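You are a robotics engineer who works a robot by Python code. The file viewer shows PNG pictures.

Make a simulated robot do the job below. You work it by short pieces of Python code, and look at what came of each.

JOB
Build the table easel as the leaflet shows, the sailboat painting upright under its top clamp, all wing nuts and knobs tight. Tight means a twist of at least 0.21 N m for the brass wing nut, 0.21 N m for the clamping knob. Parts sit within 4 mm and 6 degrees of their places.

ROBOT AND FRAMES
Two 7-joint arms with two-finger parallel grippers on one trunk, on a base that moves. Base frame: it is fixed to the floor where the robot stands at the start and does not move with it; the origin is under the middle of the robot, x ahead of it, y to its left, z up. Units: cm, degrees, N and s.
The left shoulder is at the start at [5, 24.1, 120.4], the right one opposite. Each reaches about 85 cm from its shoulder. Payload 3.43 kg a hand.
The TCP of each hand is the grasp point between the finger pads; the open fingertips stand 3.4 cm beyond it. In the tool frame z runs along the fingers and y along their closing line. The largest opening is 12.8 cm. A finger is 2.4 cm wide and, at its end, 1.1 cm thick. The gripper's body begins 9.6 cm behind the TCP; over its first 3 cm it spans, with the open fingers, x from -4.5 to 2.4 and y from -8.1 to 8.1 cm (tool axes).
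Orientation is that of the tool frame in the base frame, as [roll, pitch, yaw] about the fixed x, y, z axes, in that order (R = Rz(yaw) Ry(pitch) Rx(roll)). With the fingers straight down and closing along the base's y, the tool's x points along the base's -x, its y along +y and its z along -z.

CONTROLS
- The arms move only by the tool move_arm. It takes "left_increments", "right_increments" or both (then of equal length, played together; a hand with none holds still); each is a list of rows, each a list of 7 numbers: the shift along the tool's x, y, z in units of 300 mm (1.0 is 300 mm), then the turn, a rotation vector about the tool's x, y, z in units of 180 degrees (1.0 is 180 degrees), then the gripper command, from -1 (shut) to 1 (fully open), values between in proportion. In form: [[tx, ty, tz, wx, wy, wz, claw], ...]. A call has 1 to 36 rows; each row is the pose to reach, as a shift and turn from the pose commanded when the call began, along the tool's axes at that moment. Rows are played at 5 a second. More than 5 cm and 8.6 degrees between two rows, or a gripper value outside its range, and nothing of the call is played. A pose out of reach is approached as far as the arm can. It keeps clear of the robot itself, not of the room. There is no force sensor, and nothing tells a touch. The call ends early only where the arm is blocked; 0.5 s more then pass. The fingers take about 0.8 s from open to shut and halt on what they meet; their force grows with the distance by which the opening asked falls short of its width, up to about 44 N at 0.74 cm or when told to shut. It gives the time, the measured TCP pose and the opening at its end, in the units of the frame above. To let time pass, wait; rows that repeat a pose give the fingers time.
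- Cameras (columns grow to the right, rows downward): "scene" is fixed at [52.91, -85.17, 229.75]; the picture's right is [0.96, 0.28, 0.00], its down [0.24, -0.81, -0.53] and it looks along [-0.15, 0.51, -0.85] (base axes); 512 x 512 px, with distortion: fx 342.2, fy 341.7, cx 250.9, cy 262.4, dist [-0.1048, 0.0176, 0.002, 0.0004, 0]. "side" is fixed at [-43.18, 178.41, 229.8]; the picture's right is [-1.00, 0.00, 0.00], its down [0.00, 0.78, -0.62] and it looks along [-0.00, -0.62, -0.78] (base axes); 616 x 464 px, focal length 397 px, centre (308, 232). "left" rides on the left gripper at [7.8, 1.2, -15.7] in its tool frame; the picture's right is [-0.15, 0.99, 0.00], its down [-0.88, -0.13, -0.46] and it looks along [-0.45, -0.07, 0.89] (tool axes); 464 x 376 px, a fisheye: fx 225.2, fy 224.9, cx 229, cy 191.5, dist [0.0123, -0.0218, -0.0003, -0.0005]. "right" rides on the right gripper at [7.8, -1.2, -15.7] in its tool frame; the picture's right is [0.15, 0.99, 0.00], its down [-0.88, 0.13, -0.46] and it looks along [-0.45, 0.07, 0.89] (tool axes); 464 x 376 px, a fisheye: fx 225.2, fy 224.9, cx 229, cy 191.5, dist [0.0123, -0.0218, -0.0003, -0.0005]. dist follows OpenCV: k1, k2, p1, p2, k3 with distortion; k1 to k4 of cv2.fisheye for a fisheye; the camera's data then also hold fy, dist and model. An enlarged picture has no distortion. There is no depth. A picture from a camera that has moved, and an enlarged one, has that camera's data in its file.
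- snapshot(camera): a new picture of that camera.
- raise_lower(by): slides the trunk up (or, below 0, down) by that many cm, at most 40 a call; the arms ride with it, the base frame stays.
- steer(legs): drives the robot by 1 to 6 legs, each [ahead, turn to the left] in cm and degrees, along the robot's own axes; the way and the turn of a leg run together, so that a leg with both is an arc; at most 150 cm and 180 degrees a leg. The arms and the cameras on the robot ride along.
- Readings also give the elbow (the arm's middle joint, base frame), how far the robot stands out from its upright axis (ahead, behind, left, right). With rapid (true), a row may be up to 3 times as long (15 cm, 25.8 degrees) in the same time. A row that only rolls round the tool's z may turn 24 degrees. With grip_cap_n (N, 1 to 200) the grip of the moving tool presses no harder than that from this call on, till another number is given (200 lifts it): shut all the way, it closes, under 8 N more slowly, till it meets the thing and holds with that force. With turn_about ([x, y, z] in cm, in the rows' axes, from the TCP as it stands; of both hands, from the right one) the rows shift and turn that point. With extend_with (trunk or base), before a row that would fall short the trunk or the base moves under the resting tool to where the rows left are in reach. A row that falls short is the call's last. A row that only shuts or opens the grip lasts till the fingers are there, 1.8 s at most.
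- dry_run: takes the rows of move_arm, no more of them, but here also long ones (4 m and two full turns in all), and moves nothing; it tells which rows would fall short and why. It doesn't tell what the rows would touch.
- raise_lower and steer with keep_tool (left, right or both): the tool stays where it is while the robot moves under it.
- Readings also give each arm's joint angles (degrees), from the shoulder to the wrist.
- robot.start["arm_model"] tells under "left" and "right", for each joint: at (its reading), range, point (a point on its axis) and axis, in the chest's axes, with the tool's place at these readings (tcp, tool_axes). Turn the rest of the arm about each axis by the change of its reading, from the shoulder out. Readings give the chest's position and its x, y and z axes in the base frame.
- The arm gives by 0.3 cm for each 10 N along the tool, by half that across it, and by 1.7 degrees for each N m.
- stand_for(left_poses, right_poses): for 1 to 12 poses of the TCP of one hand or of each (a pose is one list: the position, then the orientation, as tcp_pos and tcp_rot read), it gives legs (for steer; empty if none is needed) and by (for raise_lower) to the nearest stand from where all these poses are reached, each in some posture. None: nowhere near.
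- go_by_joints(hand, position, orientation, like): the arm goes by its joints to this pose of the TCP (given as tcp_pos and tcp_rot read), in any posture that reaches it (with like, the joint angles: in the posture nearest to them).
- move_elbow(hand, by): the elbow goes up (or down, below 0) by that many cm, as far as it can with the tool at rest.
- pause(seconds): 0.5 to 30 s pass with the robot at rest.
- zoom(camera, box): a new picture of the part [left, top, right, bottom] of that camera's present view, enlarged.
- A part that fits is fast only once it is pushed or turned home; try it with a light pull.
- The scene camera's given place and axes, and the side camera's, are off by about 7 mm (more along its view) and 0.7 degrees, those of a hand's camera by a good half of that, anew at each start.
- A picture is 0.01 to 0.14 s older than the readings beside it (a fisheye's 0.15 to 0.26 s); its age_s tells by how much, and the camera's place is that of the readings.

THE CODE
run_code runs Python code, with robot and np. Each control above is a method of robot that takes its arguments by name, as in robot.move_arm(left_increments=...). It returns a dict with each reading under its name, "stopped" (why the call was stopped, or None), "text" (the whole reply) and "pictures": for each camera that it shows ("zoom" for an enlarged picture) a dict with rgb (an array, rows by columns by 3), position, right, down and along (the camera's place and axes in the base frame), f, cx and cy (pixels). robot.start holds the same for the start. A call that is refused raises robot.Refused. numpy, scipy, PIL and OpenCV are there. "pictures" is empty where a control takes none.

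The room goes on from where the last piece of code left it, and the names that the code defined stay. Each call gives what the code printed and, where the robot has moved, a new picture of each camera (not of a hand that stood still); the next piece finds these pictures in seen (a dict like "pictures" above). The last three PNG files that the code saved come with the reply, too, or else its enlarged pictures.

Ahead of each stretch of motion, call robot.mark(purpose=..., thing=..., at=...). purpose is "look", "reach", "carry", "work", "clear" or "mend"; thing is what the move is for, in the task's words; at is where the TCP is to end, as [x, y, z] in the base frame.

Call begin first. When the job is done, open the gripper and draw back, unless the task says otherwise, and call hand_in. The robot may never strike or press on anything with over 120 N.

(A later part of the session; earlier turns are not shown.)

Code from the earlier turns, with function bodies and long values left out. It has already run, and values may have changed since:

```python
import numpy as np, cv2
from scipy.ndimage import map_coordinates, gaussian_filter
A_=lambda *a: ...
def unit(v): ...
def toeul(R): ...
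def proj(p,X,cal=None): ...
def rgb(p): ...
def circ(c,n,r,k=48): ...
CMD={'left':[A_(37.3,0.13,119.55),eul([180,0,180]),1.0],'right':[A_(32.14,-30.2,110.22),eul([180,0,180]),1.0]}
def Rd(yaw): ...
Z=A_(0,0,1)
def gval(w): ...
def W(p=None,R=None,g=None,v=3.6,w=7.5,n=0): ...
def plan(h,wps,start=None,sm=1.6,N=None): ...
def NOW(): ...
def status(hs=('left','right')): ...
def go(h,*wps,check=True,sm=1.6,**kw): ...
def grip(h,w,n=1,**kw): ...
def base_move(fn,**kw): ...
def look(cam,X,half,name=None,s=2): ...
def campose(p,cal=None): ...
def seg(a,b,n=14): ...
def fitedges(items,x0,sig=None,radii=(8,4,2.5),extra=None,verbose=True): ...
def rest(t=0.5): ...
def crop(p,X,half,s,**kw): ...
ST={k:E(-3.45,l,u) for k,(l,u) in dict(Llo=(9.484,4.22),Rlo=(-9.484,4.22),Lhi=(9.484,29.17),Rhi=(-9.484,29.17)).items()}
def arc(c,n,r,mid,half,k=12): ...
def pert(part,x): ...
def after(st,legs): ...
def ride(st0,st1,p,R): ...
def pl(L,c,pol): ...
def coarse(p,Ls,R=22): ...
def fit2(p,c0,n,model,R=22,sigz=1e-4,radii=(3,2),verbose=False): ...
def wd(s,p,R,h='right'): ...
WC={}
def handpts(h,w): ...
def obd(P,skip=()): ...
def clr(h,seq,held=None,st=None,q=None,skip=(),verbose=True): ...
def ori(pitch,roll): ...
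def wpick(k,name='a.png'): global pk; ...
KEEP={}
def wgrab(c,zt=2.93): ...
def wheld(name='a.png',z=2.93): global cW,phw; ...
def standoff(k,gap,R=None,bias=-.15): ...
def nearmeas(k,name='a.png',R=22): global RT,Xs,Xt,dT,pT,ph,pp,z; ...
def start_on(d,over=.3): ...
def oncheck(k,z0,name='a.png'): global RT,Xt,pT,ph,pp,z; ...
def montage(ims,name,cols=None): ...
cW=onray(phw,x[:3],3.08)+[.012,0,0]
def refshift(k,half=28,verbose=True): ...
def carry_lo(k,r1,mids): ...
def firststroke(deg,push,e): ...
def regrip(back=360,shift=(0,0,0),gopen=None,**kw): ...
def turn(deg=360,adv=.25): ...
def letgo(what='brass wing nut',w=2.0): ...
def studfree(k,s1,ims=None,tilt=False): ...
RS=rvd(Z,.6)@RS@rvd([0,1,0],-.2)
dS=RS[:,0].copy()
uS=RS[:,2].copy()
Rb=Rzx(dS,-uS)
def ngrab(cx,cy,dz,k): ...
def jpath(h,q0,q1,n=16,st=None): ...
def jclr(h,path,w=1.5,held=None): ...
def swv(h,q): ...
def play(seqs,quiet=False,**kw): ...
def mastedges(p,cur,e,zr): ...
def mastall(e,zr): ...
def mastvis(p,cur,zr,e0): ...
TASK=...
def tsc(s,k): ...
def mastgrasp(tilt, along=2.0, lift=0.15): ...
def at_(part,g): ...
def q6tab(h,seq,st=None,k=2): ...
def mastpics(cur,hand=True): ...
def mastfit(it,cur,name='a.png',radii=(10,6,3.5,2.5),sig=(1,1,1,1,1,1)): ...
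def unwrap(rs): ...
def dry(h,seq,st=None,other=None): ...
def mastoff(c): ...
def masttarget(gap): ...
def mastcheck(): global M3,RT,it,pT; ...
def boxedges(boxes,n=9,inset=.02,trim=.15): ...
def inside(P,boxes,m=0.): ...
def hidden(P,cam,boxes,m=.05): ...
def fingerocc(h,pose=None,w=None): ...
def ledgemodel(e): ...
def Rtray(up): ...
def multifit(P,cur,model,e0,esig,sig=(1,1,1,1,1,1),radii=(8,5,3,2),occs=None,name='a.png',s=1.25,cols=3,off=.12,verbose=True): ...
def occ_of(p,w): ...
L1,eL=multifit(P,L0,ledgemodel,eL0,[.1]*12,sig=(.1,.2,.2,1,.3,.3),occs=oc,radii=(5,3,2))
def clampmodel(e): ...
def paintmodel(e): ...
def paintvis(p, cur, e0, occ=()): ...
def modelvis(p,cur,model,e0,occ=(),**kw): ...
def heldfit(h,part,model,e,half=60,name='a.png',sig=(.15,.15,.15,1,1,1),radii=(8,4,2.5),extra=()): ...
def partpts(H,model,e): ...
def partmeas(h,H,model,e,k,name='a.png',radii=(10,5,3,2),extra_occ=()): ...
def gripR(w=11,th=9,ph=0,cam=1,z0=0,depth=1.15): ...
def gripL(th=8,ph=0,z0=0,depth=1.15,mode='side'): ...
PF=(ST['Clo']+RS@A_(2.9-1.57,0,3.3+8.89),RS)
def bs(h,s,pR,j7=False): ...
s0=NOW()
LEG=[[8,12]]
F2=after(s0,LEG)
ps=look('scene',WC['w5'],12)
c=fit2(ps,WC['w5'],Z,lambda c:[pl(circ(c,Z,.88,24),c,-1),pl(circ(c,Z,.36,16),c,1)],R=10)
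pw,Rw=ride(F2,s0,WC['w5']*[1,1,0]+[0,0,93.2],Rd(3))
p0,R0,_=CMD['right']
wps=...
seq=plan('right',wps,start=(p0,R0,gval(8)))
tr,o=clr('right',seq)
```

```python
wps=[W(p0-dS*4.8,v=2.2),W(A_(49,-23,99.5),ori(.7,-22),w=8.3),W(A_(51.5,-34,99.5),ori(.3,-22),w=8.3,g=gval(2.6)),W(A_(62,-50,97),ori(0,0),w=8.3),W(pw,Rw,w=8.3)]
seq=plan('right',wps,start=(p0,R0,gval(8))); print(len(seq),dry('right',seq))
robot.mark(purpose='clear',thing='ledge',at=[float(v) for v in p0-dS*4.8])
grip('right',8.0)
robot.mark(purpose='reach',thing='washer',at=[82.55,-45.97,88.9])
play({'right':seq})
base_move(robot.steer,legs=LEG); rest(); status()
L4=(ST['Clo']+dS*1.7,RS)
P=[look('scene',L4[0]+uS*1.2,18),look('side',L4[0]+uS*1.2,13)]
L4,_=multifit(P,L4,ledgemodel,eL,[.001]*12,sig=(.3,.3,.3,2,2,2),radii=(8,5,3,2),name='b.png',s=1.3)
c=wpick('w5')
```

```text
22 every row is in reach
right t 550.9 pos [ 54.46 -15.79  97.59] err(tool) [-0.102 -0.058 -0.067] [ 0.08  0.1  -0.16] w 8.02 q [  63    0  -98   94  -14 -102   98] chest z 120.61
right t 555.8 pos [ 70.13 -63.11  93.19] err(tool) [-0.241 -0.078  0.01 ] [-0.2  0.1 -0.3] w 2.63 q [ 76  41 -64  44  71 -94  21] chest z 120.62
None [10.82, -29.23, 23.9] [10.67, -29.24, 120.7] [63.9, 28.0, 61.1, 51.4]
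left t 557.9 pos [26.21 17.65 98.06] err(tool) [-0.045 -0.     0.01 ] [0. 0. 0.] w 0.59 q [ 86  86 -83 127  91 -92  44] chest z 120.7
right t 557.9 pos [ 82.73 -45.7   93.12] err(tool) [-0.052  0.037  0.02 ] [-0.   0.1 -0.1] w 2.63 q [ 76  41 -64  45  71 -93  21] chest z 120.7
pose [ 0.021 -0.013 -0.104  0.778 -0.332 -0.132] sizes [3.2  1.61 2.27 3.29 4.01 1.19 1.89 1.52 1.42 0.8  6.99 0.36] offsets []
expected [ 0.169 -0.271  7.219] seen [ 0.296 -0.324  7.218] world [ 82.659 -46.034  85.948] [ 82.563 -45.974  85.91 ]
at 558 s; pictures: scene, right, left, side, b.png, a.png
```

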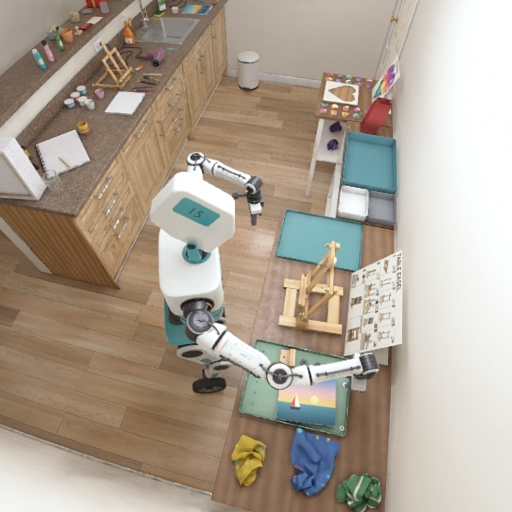

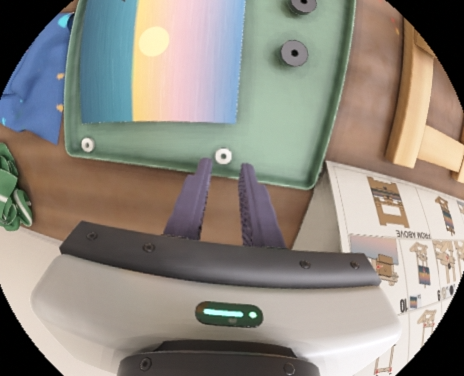

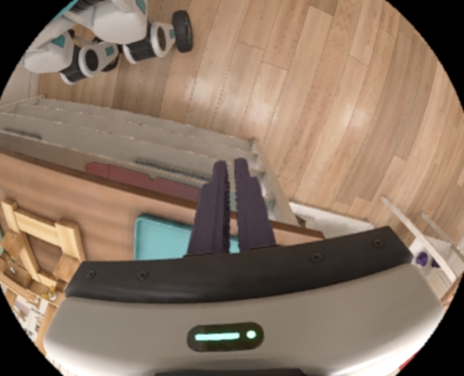

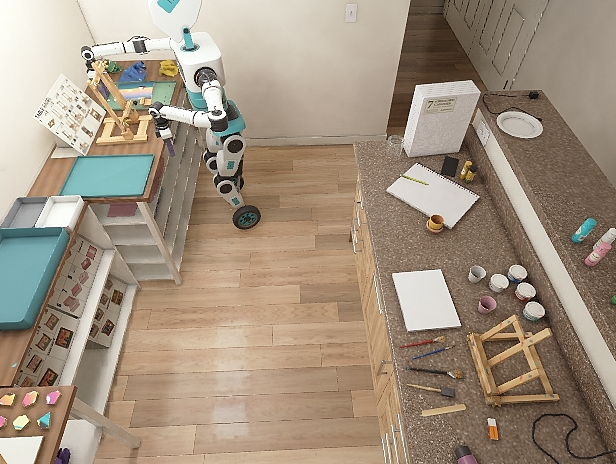

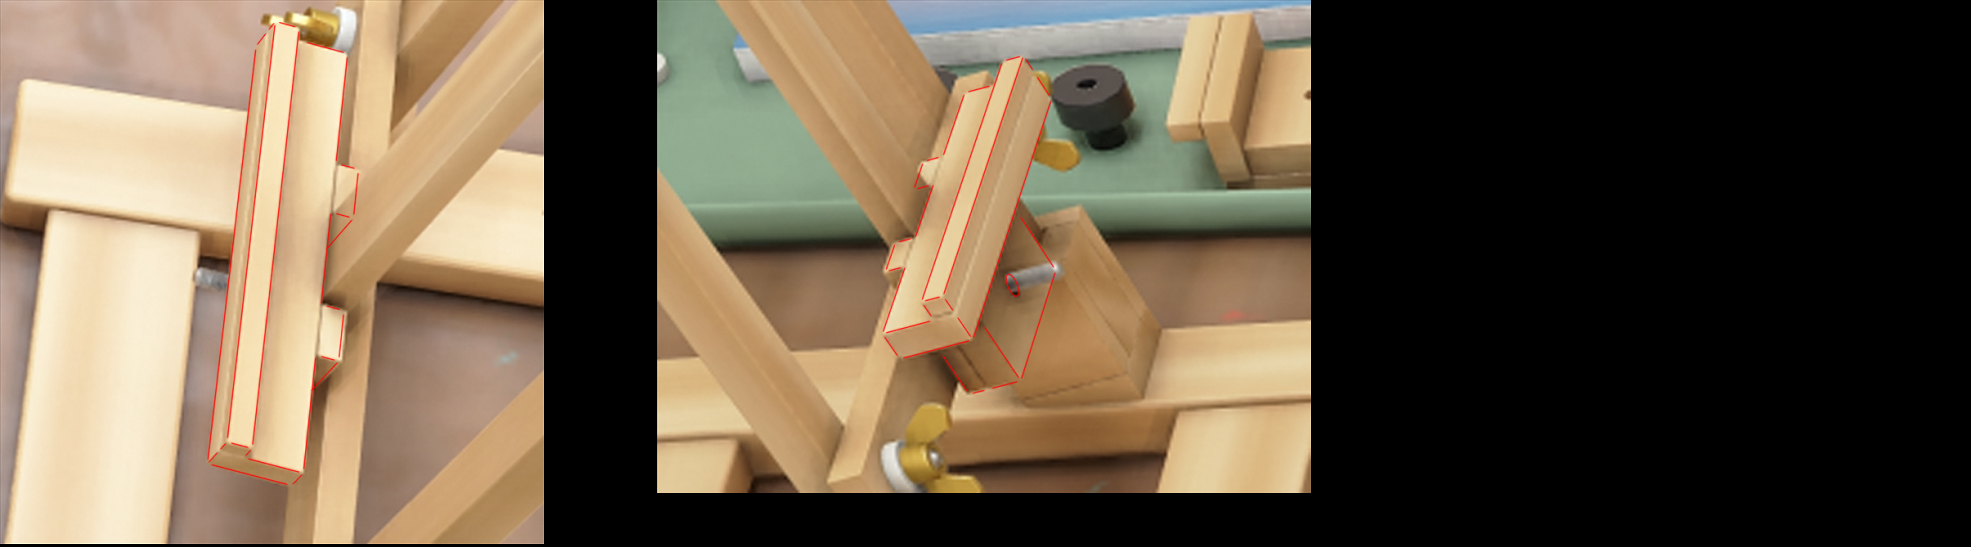

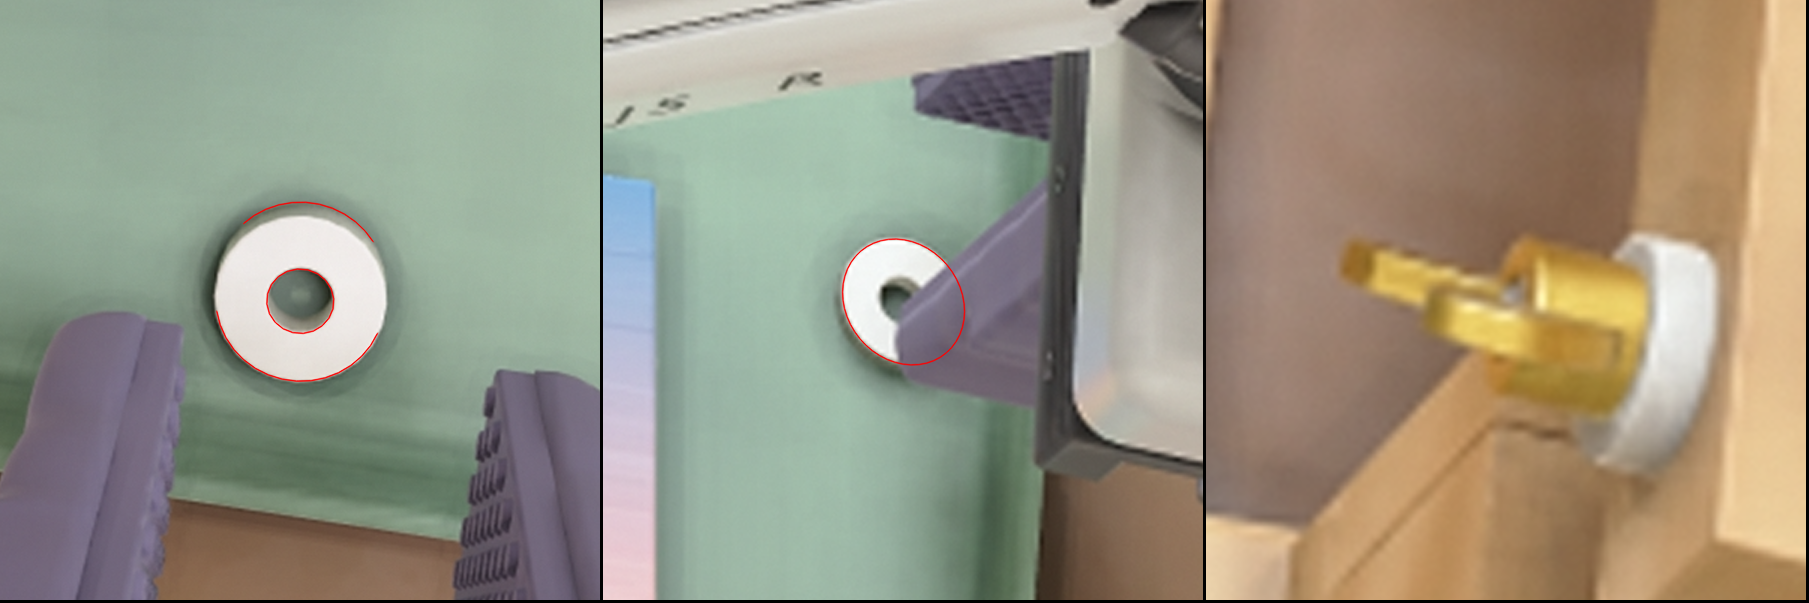

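```python
for nm,X in dict(k1=(64.12,-41.83,87.2),k2=(70.18,-41.63,87.2),w6=(83.9,-62.9,85.9)).items(): KEEP['w5_'+nm]=look('right',A_(X),22)
wgrab(c,2.95); a=wheld(); print(cW)
```

```text
right t 559.4 pos [ 82.42 -46.11  88.78] err(tool) [-0.007 -0.045  0.09 ] [ 0.1  0.1 -0.1] w 2.63 q [ 71  41 -64  44  71 -89  21] chest z 120.7
right t 560.5 pos [ 82.42 -46.09  88.78] err(tool) [-0.008 -0.025  0.09 ] [-0.   0.1 -0.1] w 1.67 q [ 71  41 -64  44  71 -89  21] chest z 120.7
fit [-0.083 -0.005  2.842 -0.021 -0.015] sd [0.021 0.004 0.054 0.011 0.012] n 73 / 76 mad 0.53
[-0.071 -0.005  2.842]
at 561 s; pictures: scene, right, side, a.png
```

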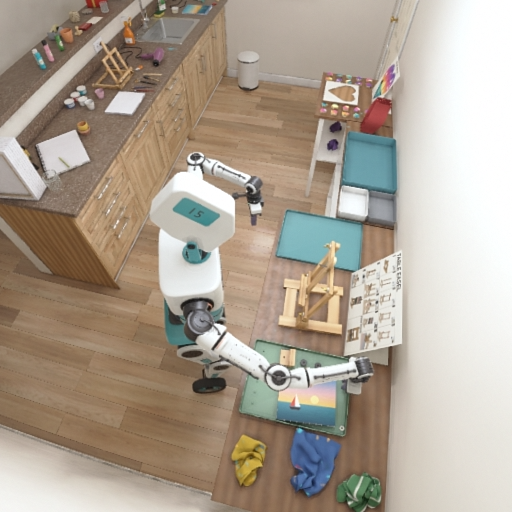

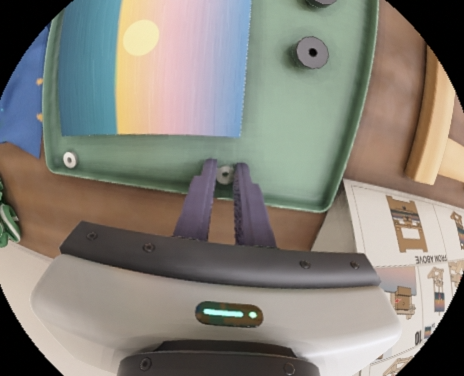

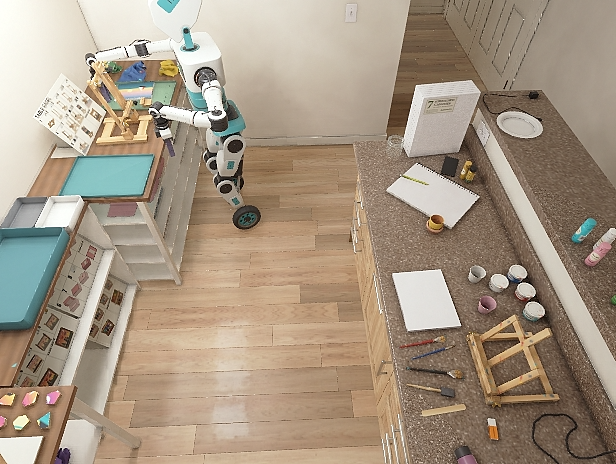

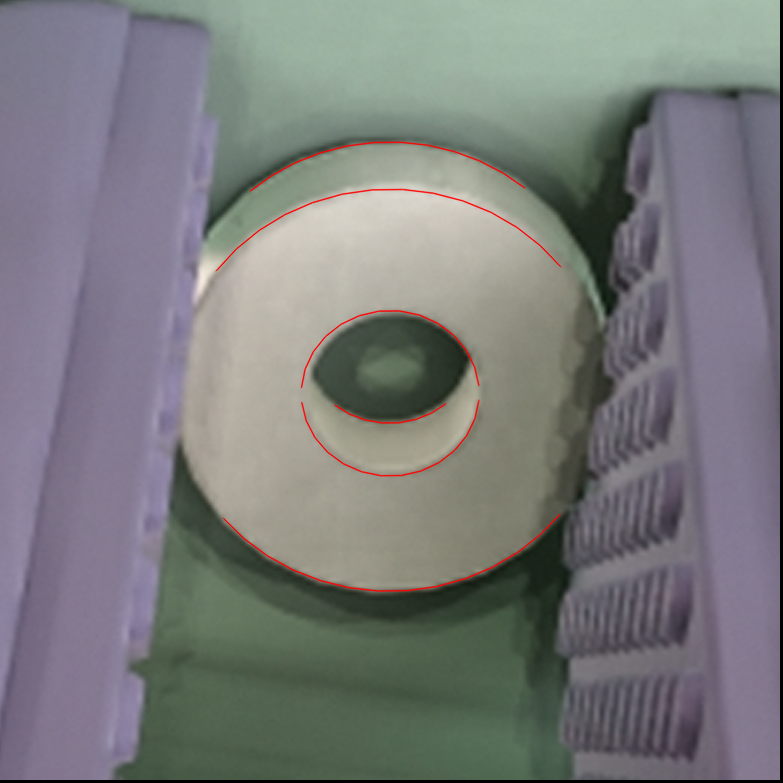

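```python
cW=A_(-.085,-.005,2.88)
p1=standoff('Clo',.5,bias=-.03)
robot.mark(purpose='carry',thing='washer',at=[float(v) for v in p1+dS*2.2])
p0,R0,_=CMD['right']
go('right',W(p0+[0,0,3],v=2),W(p0+[-2.5,1,6],v=3),sm=1.2)
base_move(robot.steer,legs=[[-17,0]])
p0,R0,_=CMD['right']
wps=[W(A_(53,-37,99),ori(.12,0),w=8.3),W(A_(48,-25,100),ori(.55,0),w=8.3),W(p1-dS*2.6+[0,-.8,0],ori(.98,0),w=8.3),W(p1,Rb,v=1.1)]
seq=plan('right',wps); print(len(seq),dry('right',seq)); tr,o=clr('right',seq); q6tab('right',seq,k=3)
```

```text
right t 562.4 pos [ 80.13 -45.15  94.95] err(tool) [-0.215 -0.097 -0.08 ] [-0.   0.1 -0.1] w 1.67 q [ 73  46 -62  58  72 -97  29] chest z 120.7
None [-4.84, -36.05, 24.2] [-4.66, -36.06, 120.78] [61.7, 28.0, 61.2, 52.1]
18 every row is in reach
0 [ 64.  -51.   95.1] [ 73  47 -61  62  72 -98  31] m 17 e0.0 fing 5.7 clamp;
1 [ 62.3 -48.8  95.7] [ 72  48 -61  70  72 -98  38] m 16 e0.0 fing 4.1 clamp;
2 [ 60.1 -46.1  96.5] [ 71  48 -61  78  72 -99  45] m 16 e0.0 fing 4.1 clamp;
3 [ 58.  -43.4  97.2] [  71   48  -61   85   71 -100   51] m 15 e0.0 fing 4.8 clamp;
4 [ 55.9 -40.7  98. ] [  71   46  -61   91   71 -101   58] m 14 e0.0 fing 5.5 clamp;
5 [ 53.9 -38.   98.7] [  71   44  -62   95   69 -102   64] m 12 e0.0 
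6 [ 52.3 -35.1  99.1] [  72   41  -63  101   64 -102   71] m 13 e0.0 
7 [ 51.  -32.2  99.4] [  72   38  -66  107   57 -102   78] m 13 e0.0 fing 4.9 nutRlo;
8 [ 49.8 -29.3  99.6] [  72   34  -70  111   48 -103   85] m 12 e0.0 fing 4.6 nutRlo;
9 [ 48.7 -26.4  99.9] [  72   28  -75  113   38 -105   90] m 10 e0.0 fing 5.2 ledgeM;
10 [ 48.1 -24.   99.8] [  73   24  -81  112   29 -106   95] m 8 e0.0 fing 5.0 ledgeM;
11 [ 48.1 -22.1  99.6] [  73   20  -86  111   19 -107   98] m 8 e0.0 fing 4.6 ledgeM;
12 [ 48.2 -20.2  99.3] [  72   16  -92  107   11 -108  101] m 7 e0.0 fing 3.6 stClo;
13 [ 48.3 -18.4  99.1] [  72   11  -97  102    3 -108  104] m 6 e0.0 fing 3.0 stClo;
14 [ 48.8 -17.2  98.8] [  72    9 -100   98   -1 -107  106] m 7 e0.0 fing 2.4 stClo;
15 [ 49.7 -16.6  98.6] [  72    8 -101   95   -2 -106  106] m 9 e0.0 fing 1.4 stClo;
16 [ 50.5 -16.3  98.4] [  72    8 -101   93   -3 -104  106] m 10 e0.0 fing 0.6 stClo;
17 [ 50.8 -16.2  98.4] [  72    8 -101   92   -3 -103  106] m 11 e0.0 fing 0.3 stClo;
0 [-117 -118 -119 -118 -117 -114 -111 -107 -103  -98  -93  -88  -82  -77  -72]
3 [-125 -127 -128 -127 -125 -122 -117 -112 -106 -100  -93  -87  -80  -73  -66]
6 [-124 -128 -130 -130 -128 -125 -121 -115 -109 -102  -95  -87  -80  -72  -64]
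9 [-101 -107 -111 -115 -117 -117 -117 -115 -111 -107 -102  -96  -89  -82  -74]
12 [ -72  -78  -85  -91  -96 -100 -104 -107 -108 -109 -108 -106 -103  -98  -94]
15 [ -56  -63  -70  -77  -83  -88  -94  -98 -101 -104 -105 -106 -105 -103 -100]
at 564 s; pictures: scene, right, left, side
```

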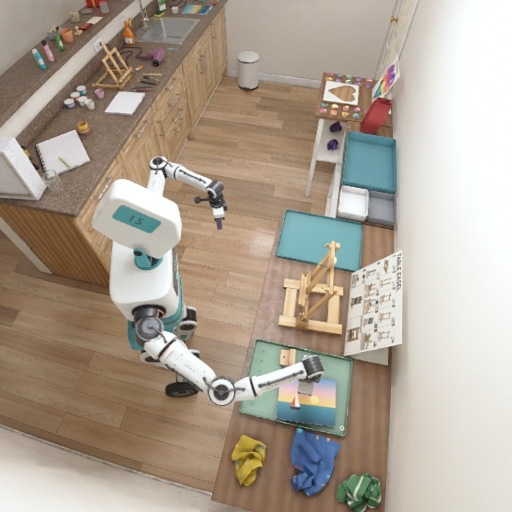

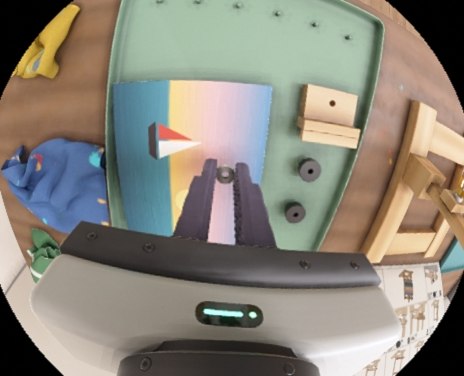

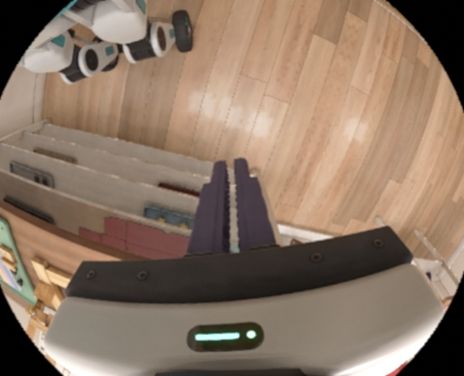

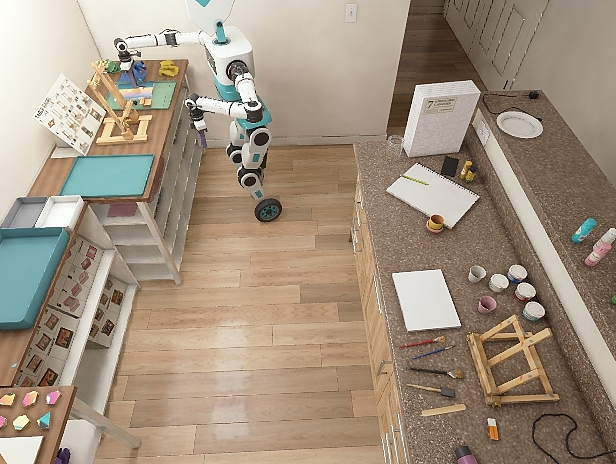

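```python
rest()
for nm,X in dict(k1=(64.12,-41.83,87.0),k2=(70.18,-41.63,87.0)).items():
    KEEP['b_'+nm]=look('right',A_(X),24); KEEP['side_'+nm]=look('side',A_(X),10); KEEP['scene_'+nm]=look('scene',A_(X),10)
play({'right':seq}); rest()
d=nearmeas('Clo')
```

```text
right t 568.8 pos [ 50.85 -16.3   98.28] err(tool) [ 0.079 -0.139  0.042] [ 0.2   0.1  -0.05] w 1.67 q [  71    8 -100   92   -4 -103  105] chest z 120.88
stud - hole [-0.129  0.087  0.472] by readings [-0.064  0.075  0.476]
at 569 s; pictures: scene, right, side, a.png
```

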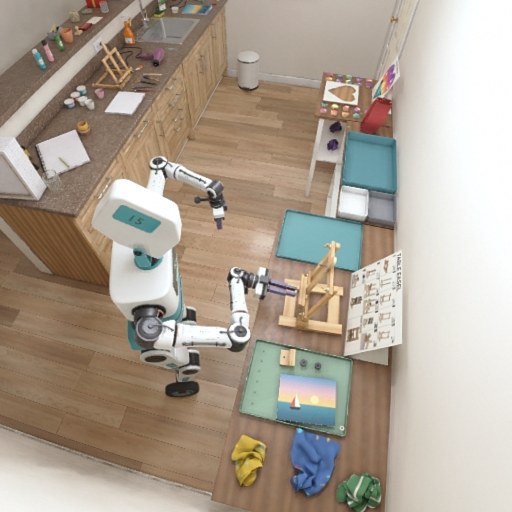

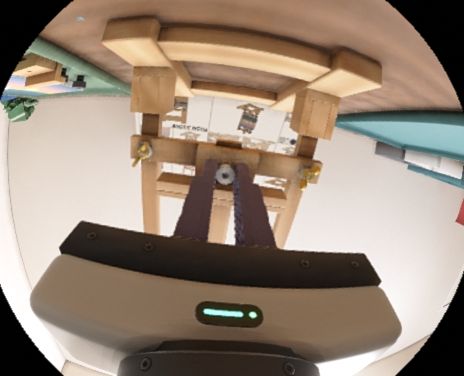

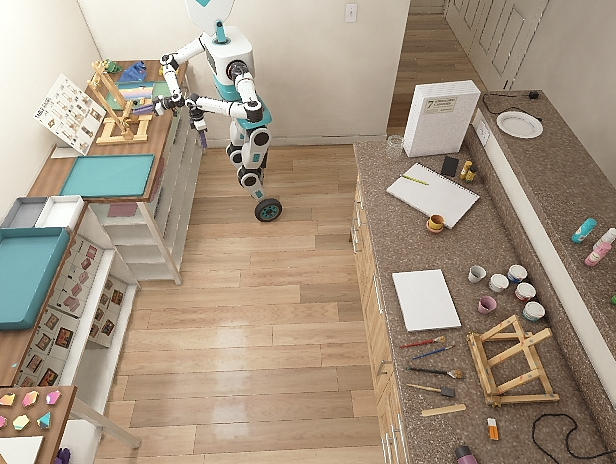

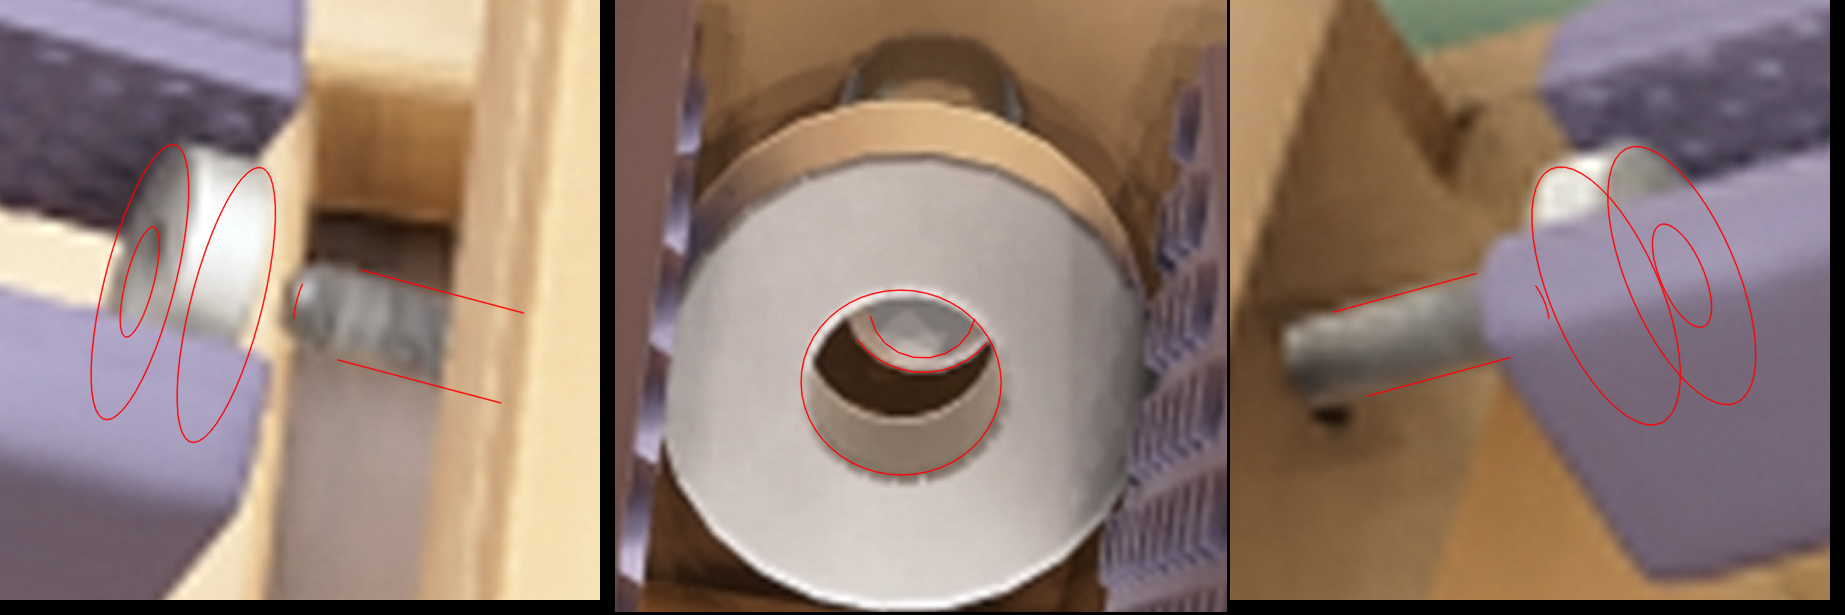

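```python
start_on(A_(-.09,.085,.45),.35); oncheck('Clo',.35); refshift('Ctop')
```

```text
right t 571.1 pos [ 51.78 -16.    98.24] err(tool) [-0.002 -0.018  0.182] [ 0.11  0.1  -0.11] w 1.67 q [  71    8 -100   90   -4 -102  105] chest z 120.88
Ctop shift (n,l,u) [ 0.023  0.013 -0.013] [0.99, 0.98] 0.2
at 572 s; pictures: scene, right, side, a.png
```

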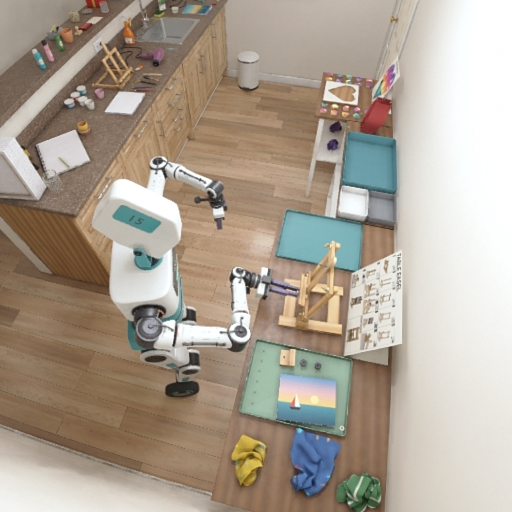

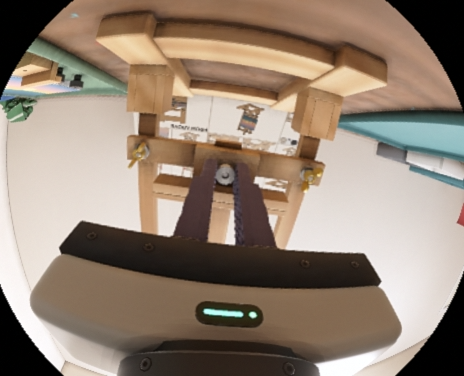

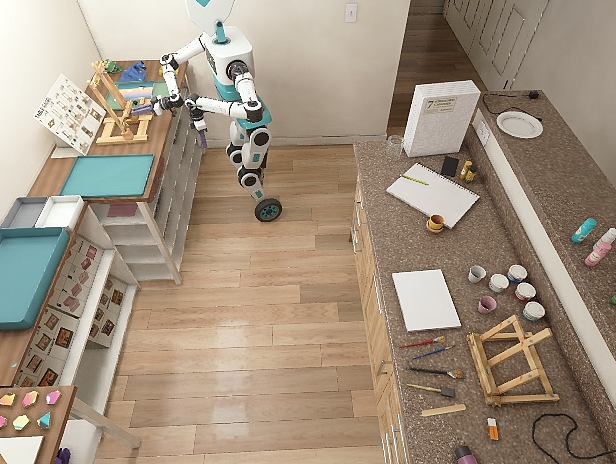

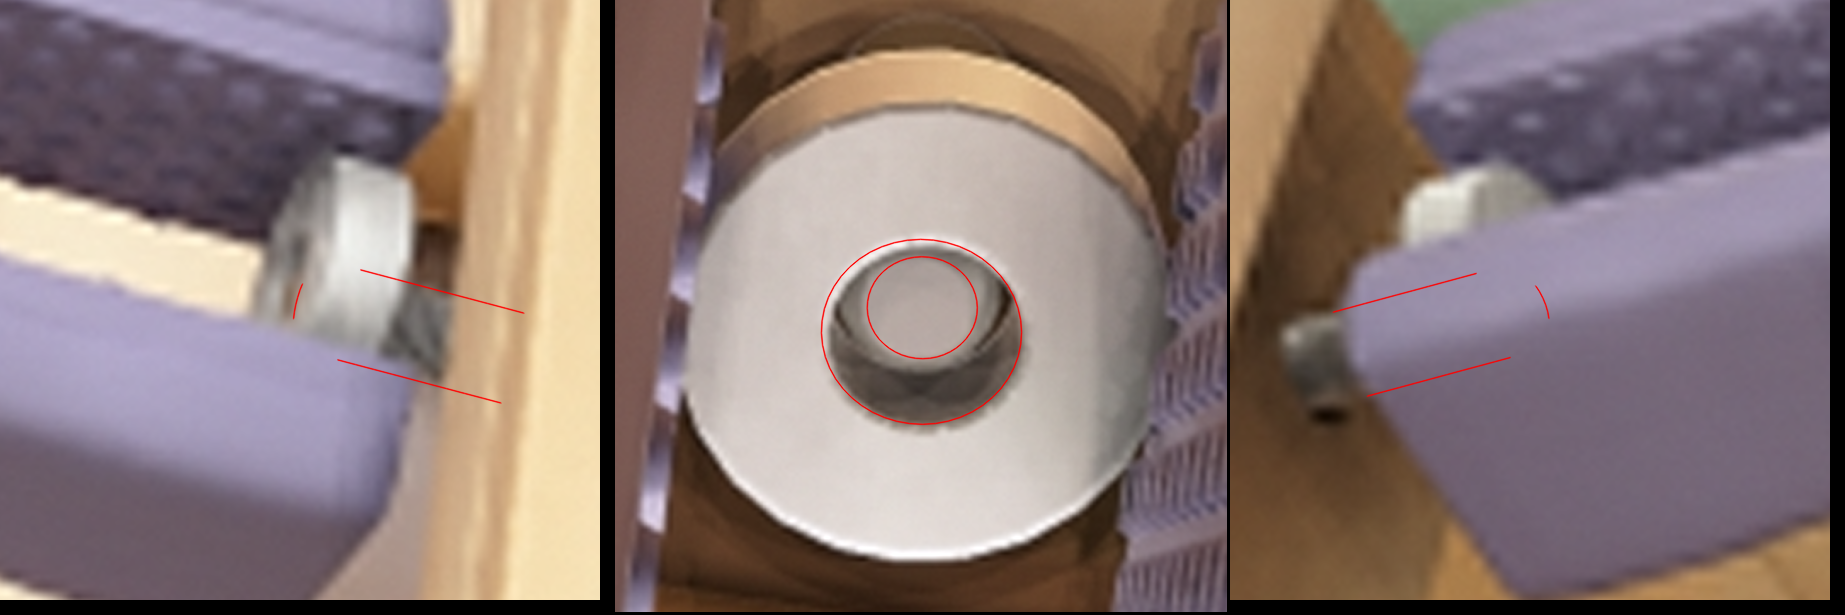

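```python
pc,Rc=CMD['right'][:2]
go('right',W(pc+dS*1.27,v=.45),sm=1); rest()
oncheck('Clo',1.65); refshift('Ctop')
K1=A_(64.12,-41.83,87.75)
montage([crop(KEEP[k+'_k1'],K1-[0,0,.8],150 if k not in('side',) else 130,2 if k!='side' else 2.3) for k in ('scene','side','b','r','w5','w2')],'b.png',3)
```

```text
right t 572.8 pos [ 52.93 -15.93  98.1 ] err(tool) [-0.119 -0.063  0.066] [ 0.31  0.3  -0.14] w 1.67 q [  72    8 -100   89   -2 -100  106] chest z 120.76
Ctop shift (n,l,u) [0.046 0.052 0.013] [0.99, 0.98] 0.1
at 573 s; pictures: scene, right, side, a.png, b.png
```

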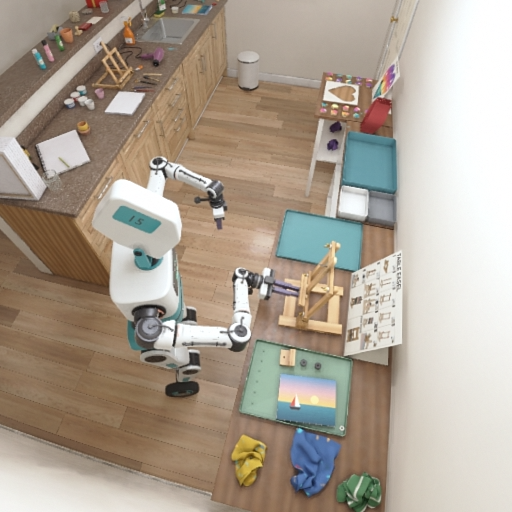

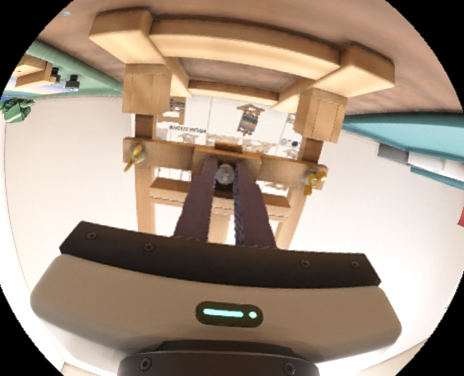

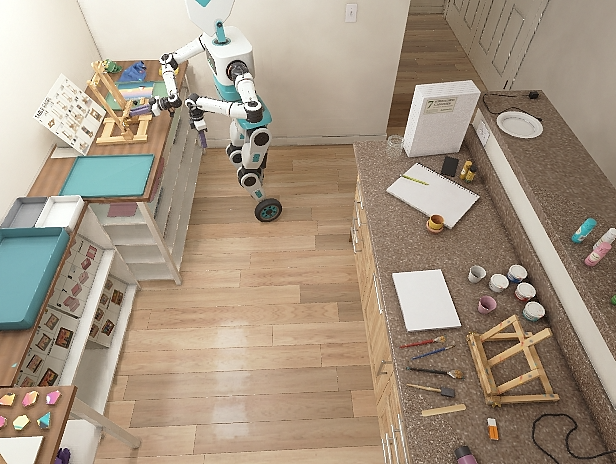

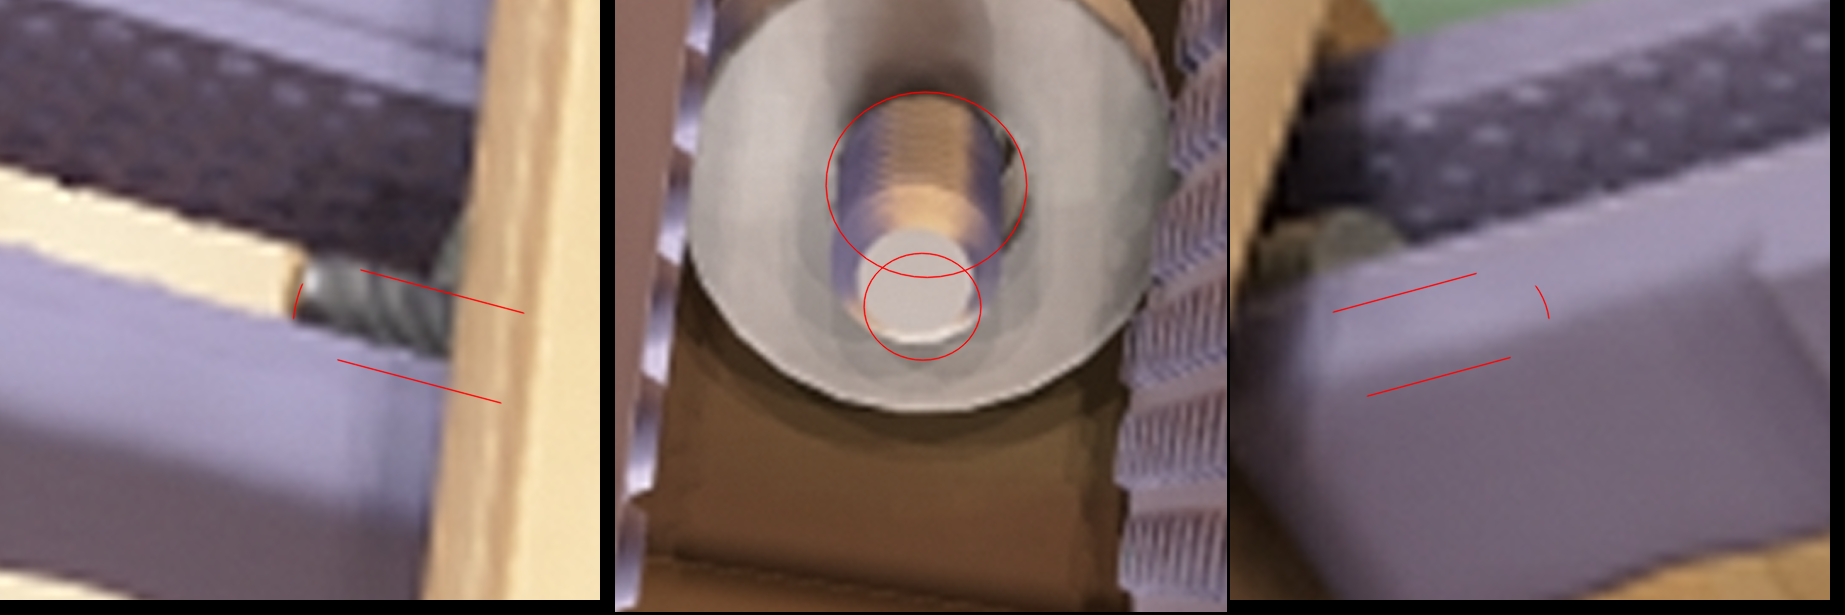

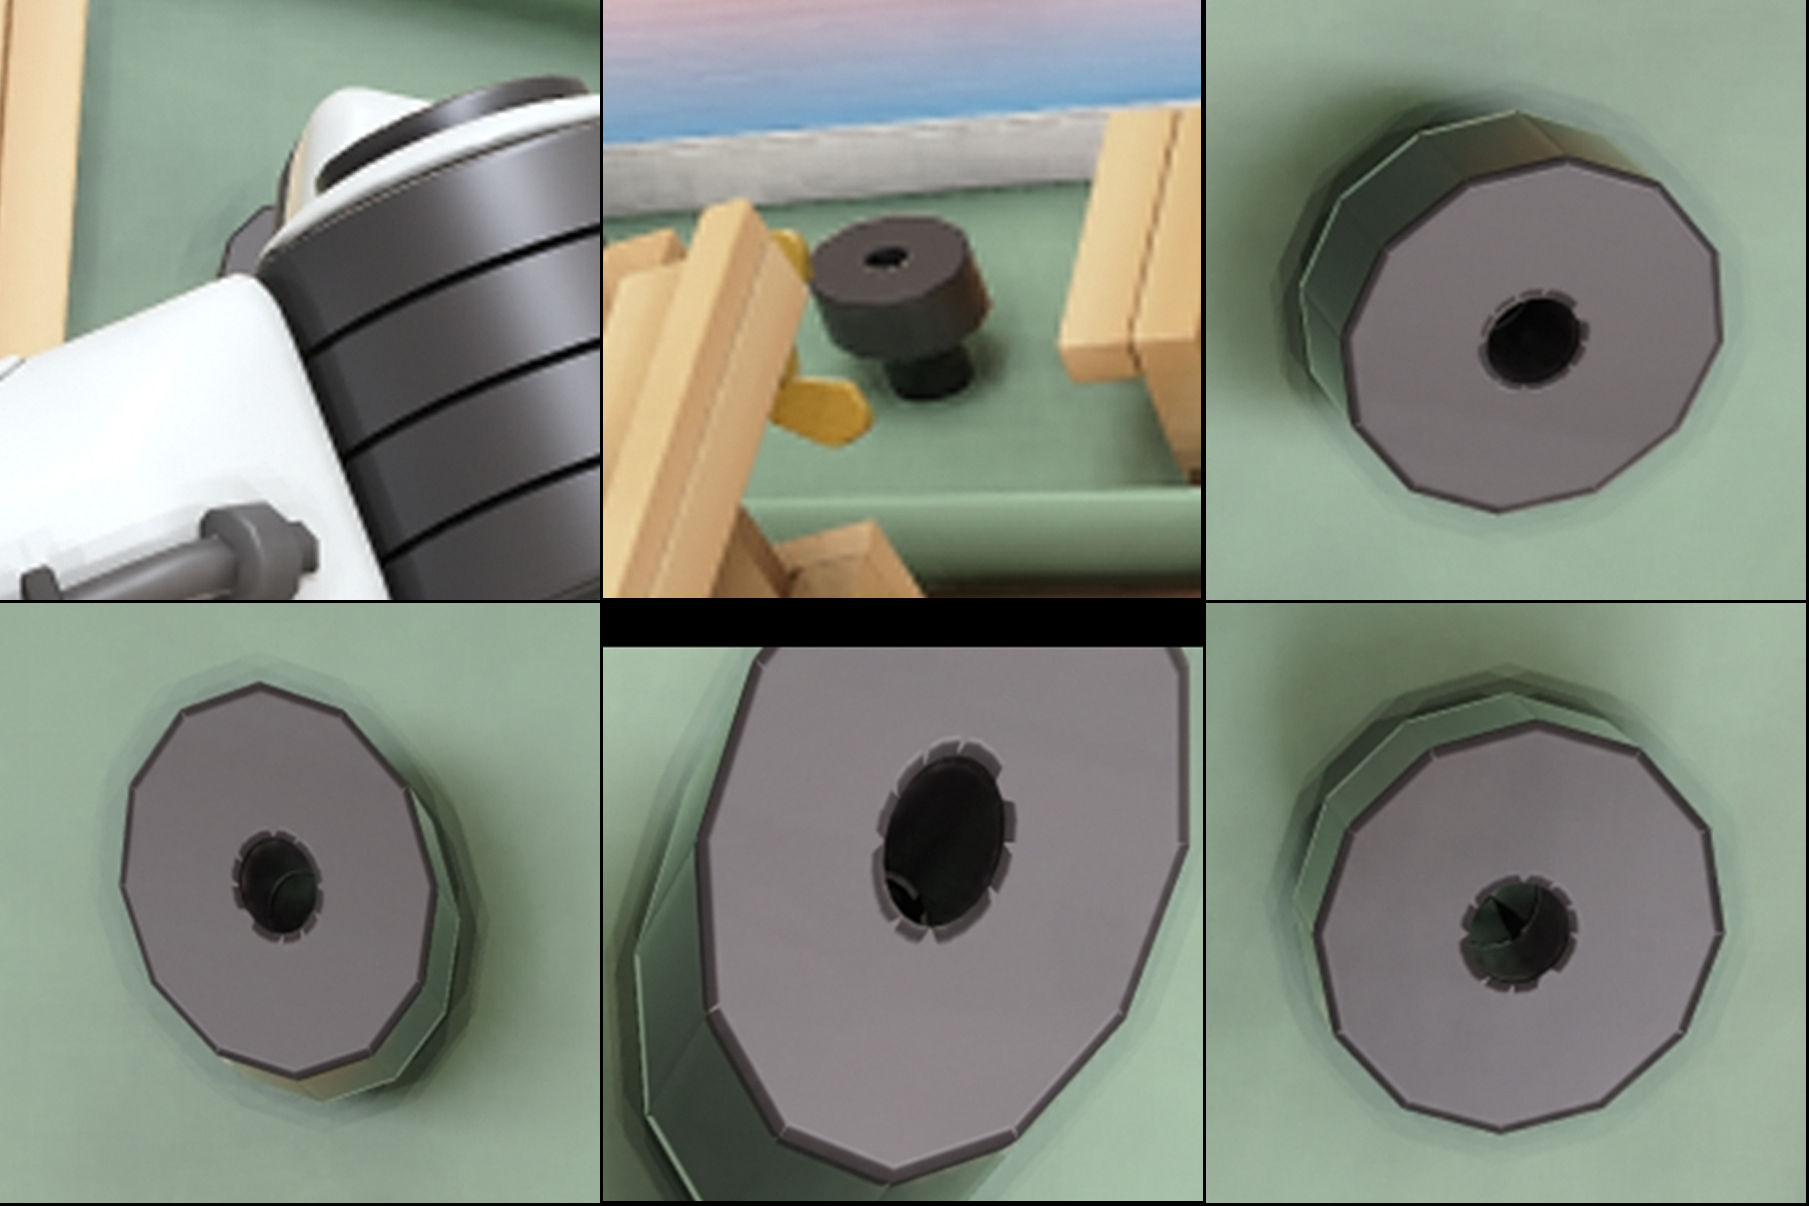

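```python
def knobedges(p,c,R,e,stem=True,occ=()):
    """knob: origin at the middle of its top face, z of R along the stem, x of R toward a corner; gives fn(c,R,e)"""
    cw=campose(p)[0]; cam=(cw-c)@R; t=np.radians(np.arange(12)*30.); tm=t+np.radians(15)
    front=cam[0]*np.cos(tm)+cam[1]*np.sin(tm)>e[0]
    def allL(c,R,e):
        Rk,hh,rs,L_=e; V=np.c_[np.cos(t),np.sin(t),0*t]*Rk; out=[]
        for i in range(12):
            a,b=V[i],V[(i+1)%12]; S_=seg(a+(b-a)*.15,b+(a-b)*.15,4)
            if not front[i]: out.append(S_+[0,0,.03])
            else: out.append(S_+[0,0,hh-.03])
            if front[i]!=front[i-1] and np.hypot(cam[0],cam[1])>.5*abs(cam[2]): out.append(seg(a+[0,0,.15],a+[0,0,hh-.15],5))
        out.append(circ([0,0,0],Z,.33,16))
        if stem and np.hypot(cam[0],cam[1])>.8*abs(cam[2]):
            u=unit(cam*[1,1,0]); v=np.cross(Z,u)
            out+=[seg(v*rs*k+[0,0,L_-.02],v*rs*k+[0,0,hh+.1],8) for k in(1,-1)]+[arc(A_(0,0,L_),Z,rs,u,75,12)]
        return out
    L0_=allL(c,R,e); sel=[]
    for k,l in enumerate(L0_):
        d=cam-l; ok=np.ones(len(l),bool)
        if l[:,2].max()>e[1]+.05:
            for zz in np.linspace(0,e[1],4):
                s=(zz-l[:,2])/d[:,2]; q=l+d*s[:,None]; ok&=~((s>0)&(np.hypot(q[:,0],q[:,1])<e[0]+.08))
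        Pw=l@R.T+c
        for (o,Ro_),bx in occ: ok&=~hidden((Pw-o)@Ro_,(cw-o)@Ro_,bx,m=-.08)
        idx=np.flatnonzero(ok); sel+=[(k,r) for r in np.split(idx,np.flatnonzero(np.diff(idx)>1)+1) if len(r)>=3]
    def fn(c,R,e):
        L_=allL(c,R,e); return [L_[k][r]@R.T+c for k,r in sel]
    return fn
def knobfit(P,c0,R0,e0,esig=(1e-3,)*4,sig=(.2,.2,.2,.01,.01,10),occs=None,radii=(8,5,3,2),name='a.png',off=.1,half=150,s=2,verbose=True):
    fns=[knobedges(p,c0,R0,e0,occ=occs[i] if occs else ()) for i,p in enumerate(P)]; hand=[i for i,p in enumerate(P) if p['cam'] in('left','right') and off]
    def mk(i):
        def f(x):
            c,R=pert((c0,R0),x)
            if i in hand: k=10+3*hand.index(i); c=c+x[k:k+3]
            return fns[i](c,R,x[6:10])
        return f
    its=[(p,mk(i)) for i,p in enumerate(P)]
    x=fitedges(its,np.r_[np.zeros(6),e0,np.zeros(3*len(hand))],sig=np.r_[sig,esig,np.full(3*len(hand),off)],radii=radii,verbose=False)
    c,R=pert((c0,R0),x)
    if verbose: print('pose',x[:6],'sizes',x[6:10],'off',x[10:])
    if name: montage([crop(p,c+R[:,2],half,s,lines=f(x)) for p,f in its],name,3)
    return c,R,x[6:10]
eK=[1.49,1.3,.7,2.38]; KN={}
for k,X in (('k1',K1),('k2',A_(70.18,-41.63,87.75))):
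    p=KEEP['w2_'+k]; best_=None
    for yaw in range(0,30,5):
        L_=knobedges(p,X,Rd(yaw),eK)(X,Rd(yaw),eK); sh=coarse(p,L_,25); g=gaussian_filter(rgb(p).astype(float).mean(2),1); gm=np.hypot(*np.gradient(g))
        uv=np.vstack([proj(p,l) for l in L_])+sh; sc=map_coordinates(gm,[uv[:,1]-.5,uv[:,0]-.5],order=1).mean()
        if best_ is None or sc>best_[0]: best_=(sc,yaw,sh)
    print(k,best_)
    P=[look('scene',X,10),KEEP['w2_'+k],KEEP['b_'+k],KEEP['r_'+k]]+([KEEP['side_k1']] if k=='k1' else [])
    c,R,e=knobfit(P,X,Rd(best_[1]),eK,esig=(.1,.2,.1,.2) if k=='k1' else (1e-3,)*4,sig=(.2,.2,.1,.01,.01,10),radii=(14,8,5,3),name='a.png' if k=='k1' else 'b.png')
    KN[k]=(c,R); eK=list(e); print(c,toeul(R))
```

```text
k1 (np.float64(8.275038247988514), 10, array([-11.,   0.]))
pose [-0.017 -0.015 -0.002 -0.    -0.    -1.305] sizes [1.391 1.148 0.68  2.342] off [ 0.045  0.034  0.06  -0.015 -0.087  0.048 -0.092 -0.019  0.21 ]
[ 64.139 -41.842  87.752] [ 180.       0.    -168.695]
k2 (np.float64(10.648945105547648), 10, array([-1.,  5.]))
pose [ 0.016 -0.009 -0.117  0.    -0.001 -1.101] sizes [1.391 1.148 0.68  2.342] off [ 0.022  0.066 -0.027 -0.018 -0.045 -0.079 -0.11   0.021  0.059]
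[ 70.166 -41.642  87.867] [-180.       0.001 -168.899]
at 573 s; pictures: a.png, b.png
```

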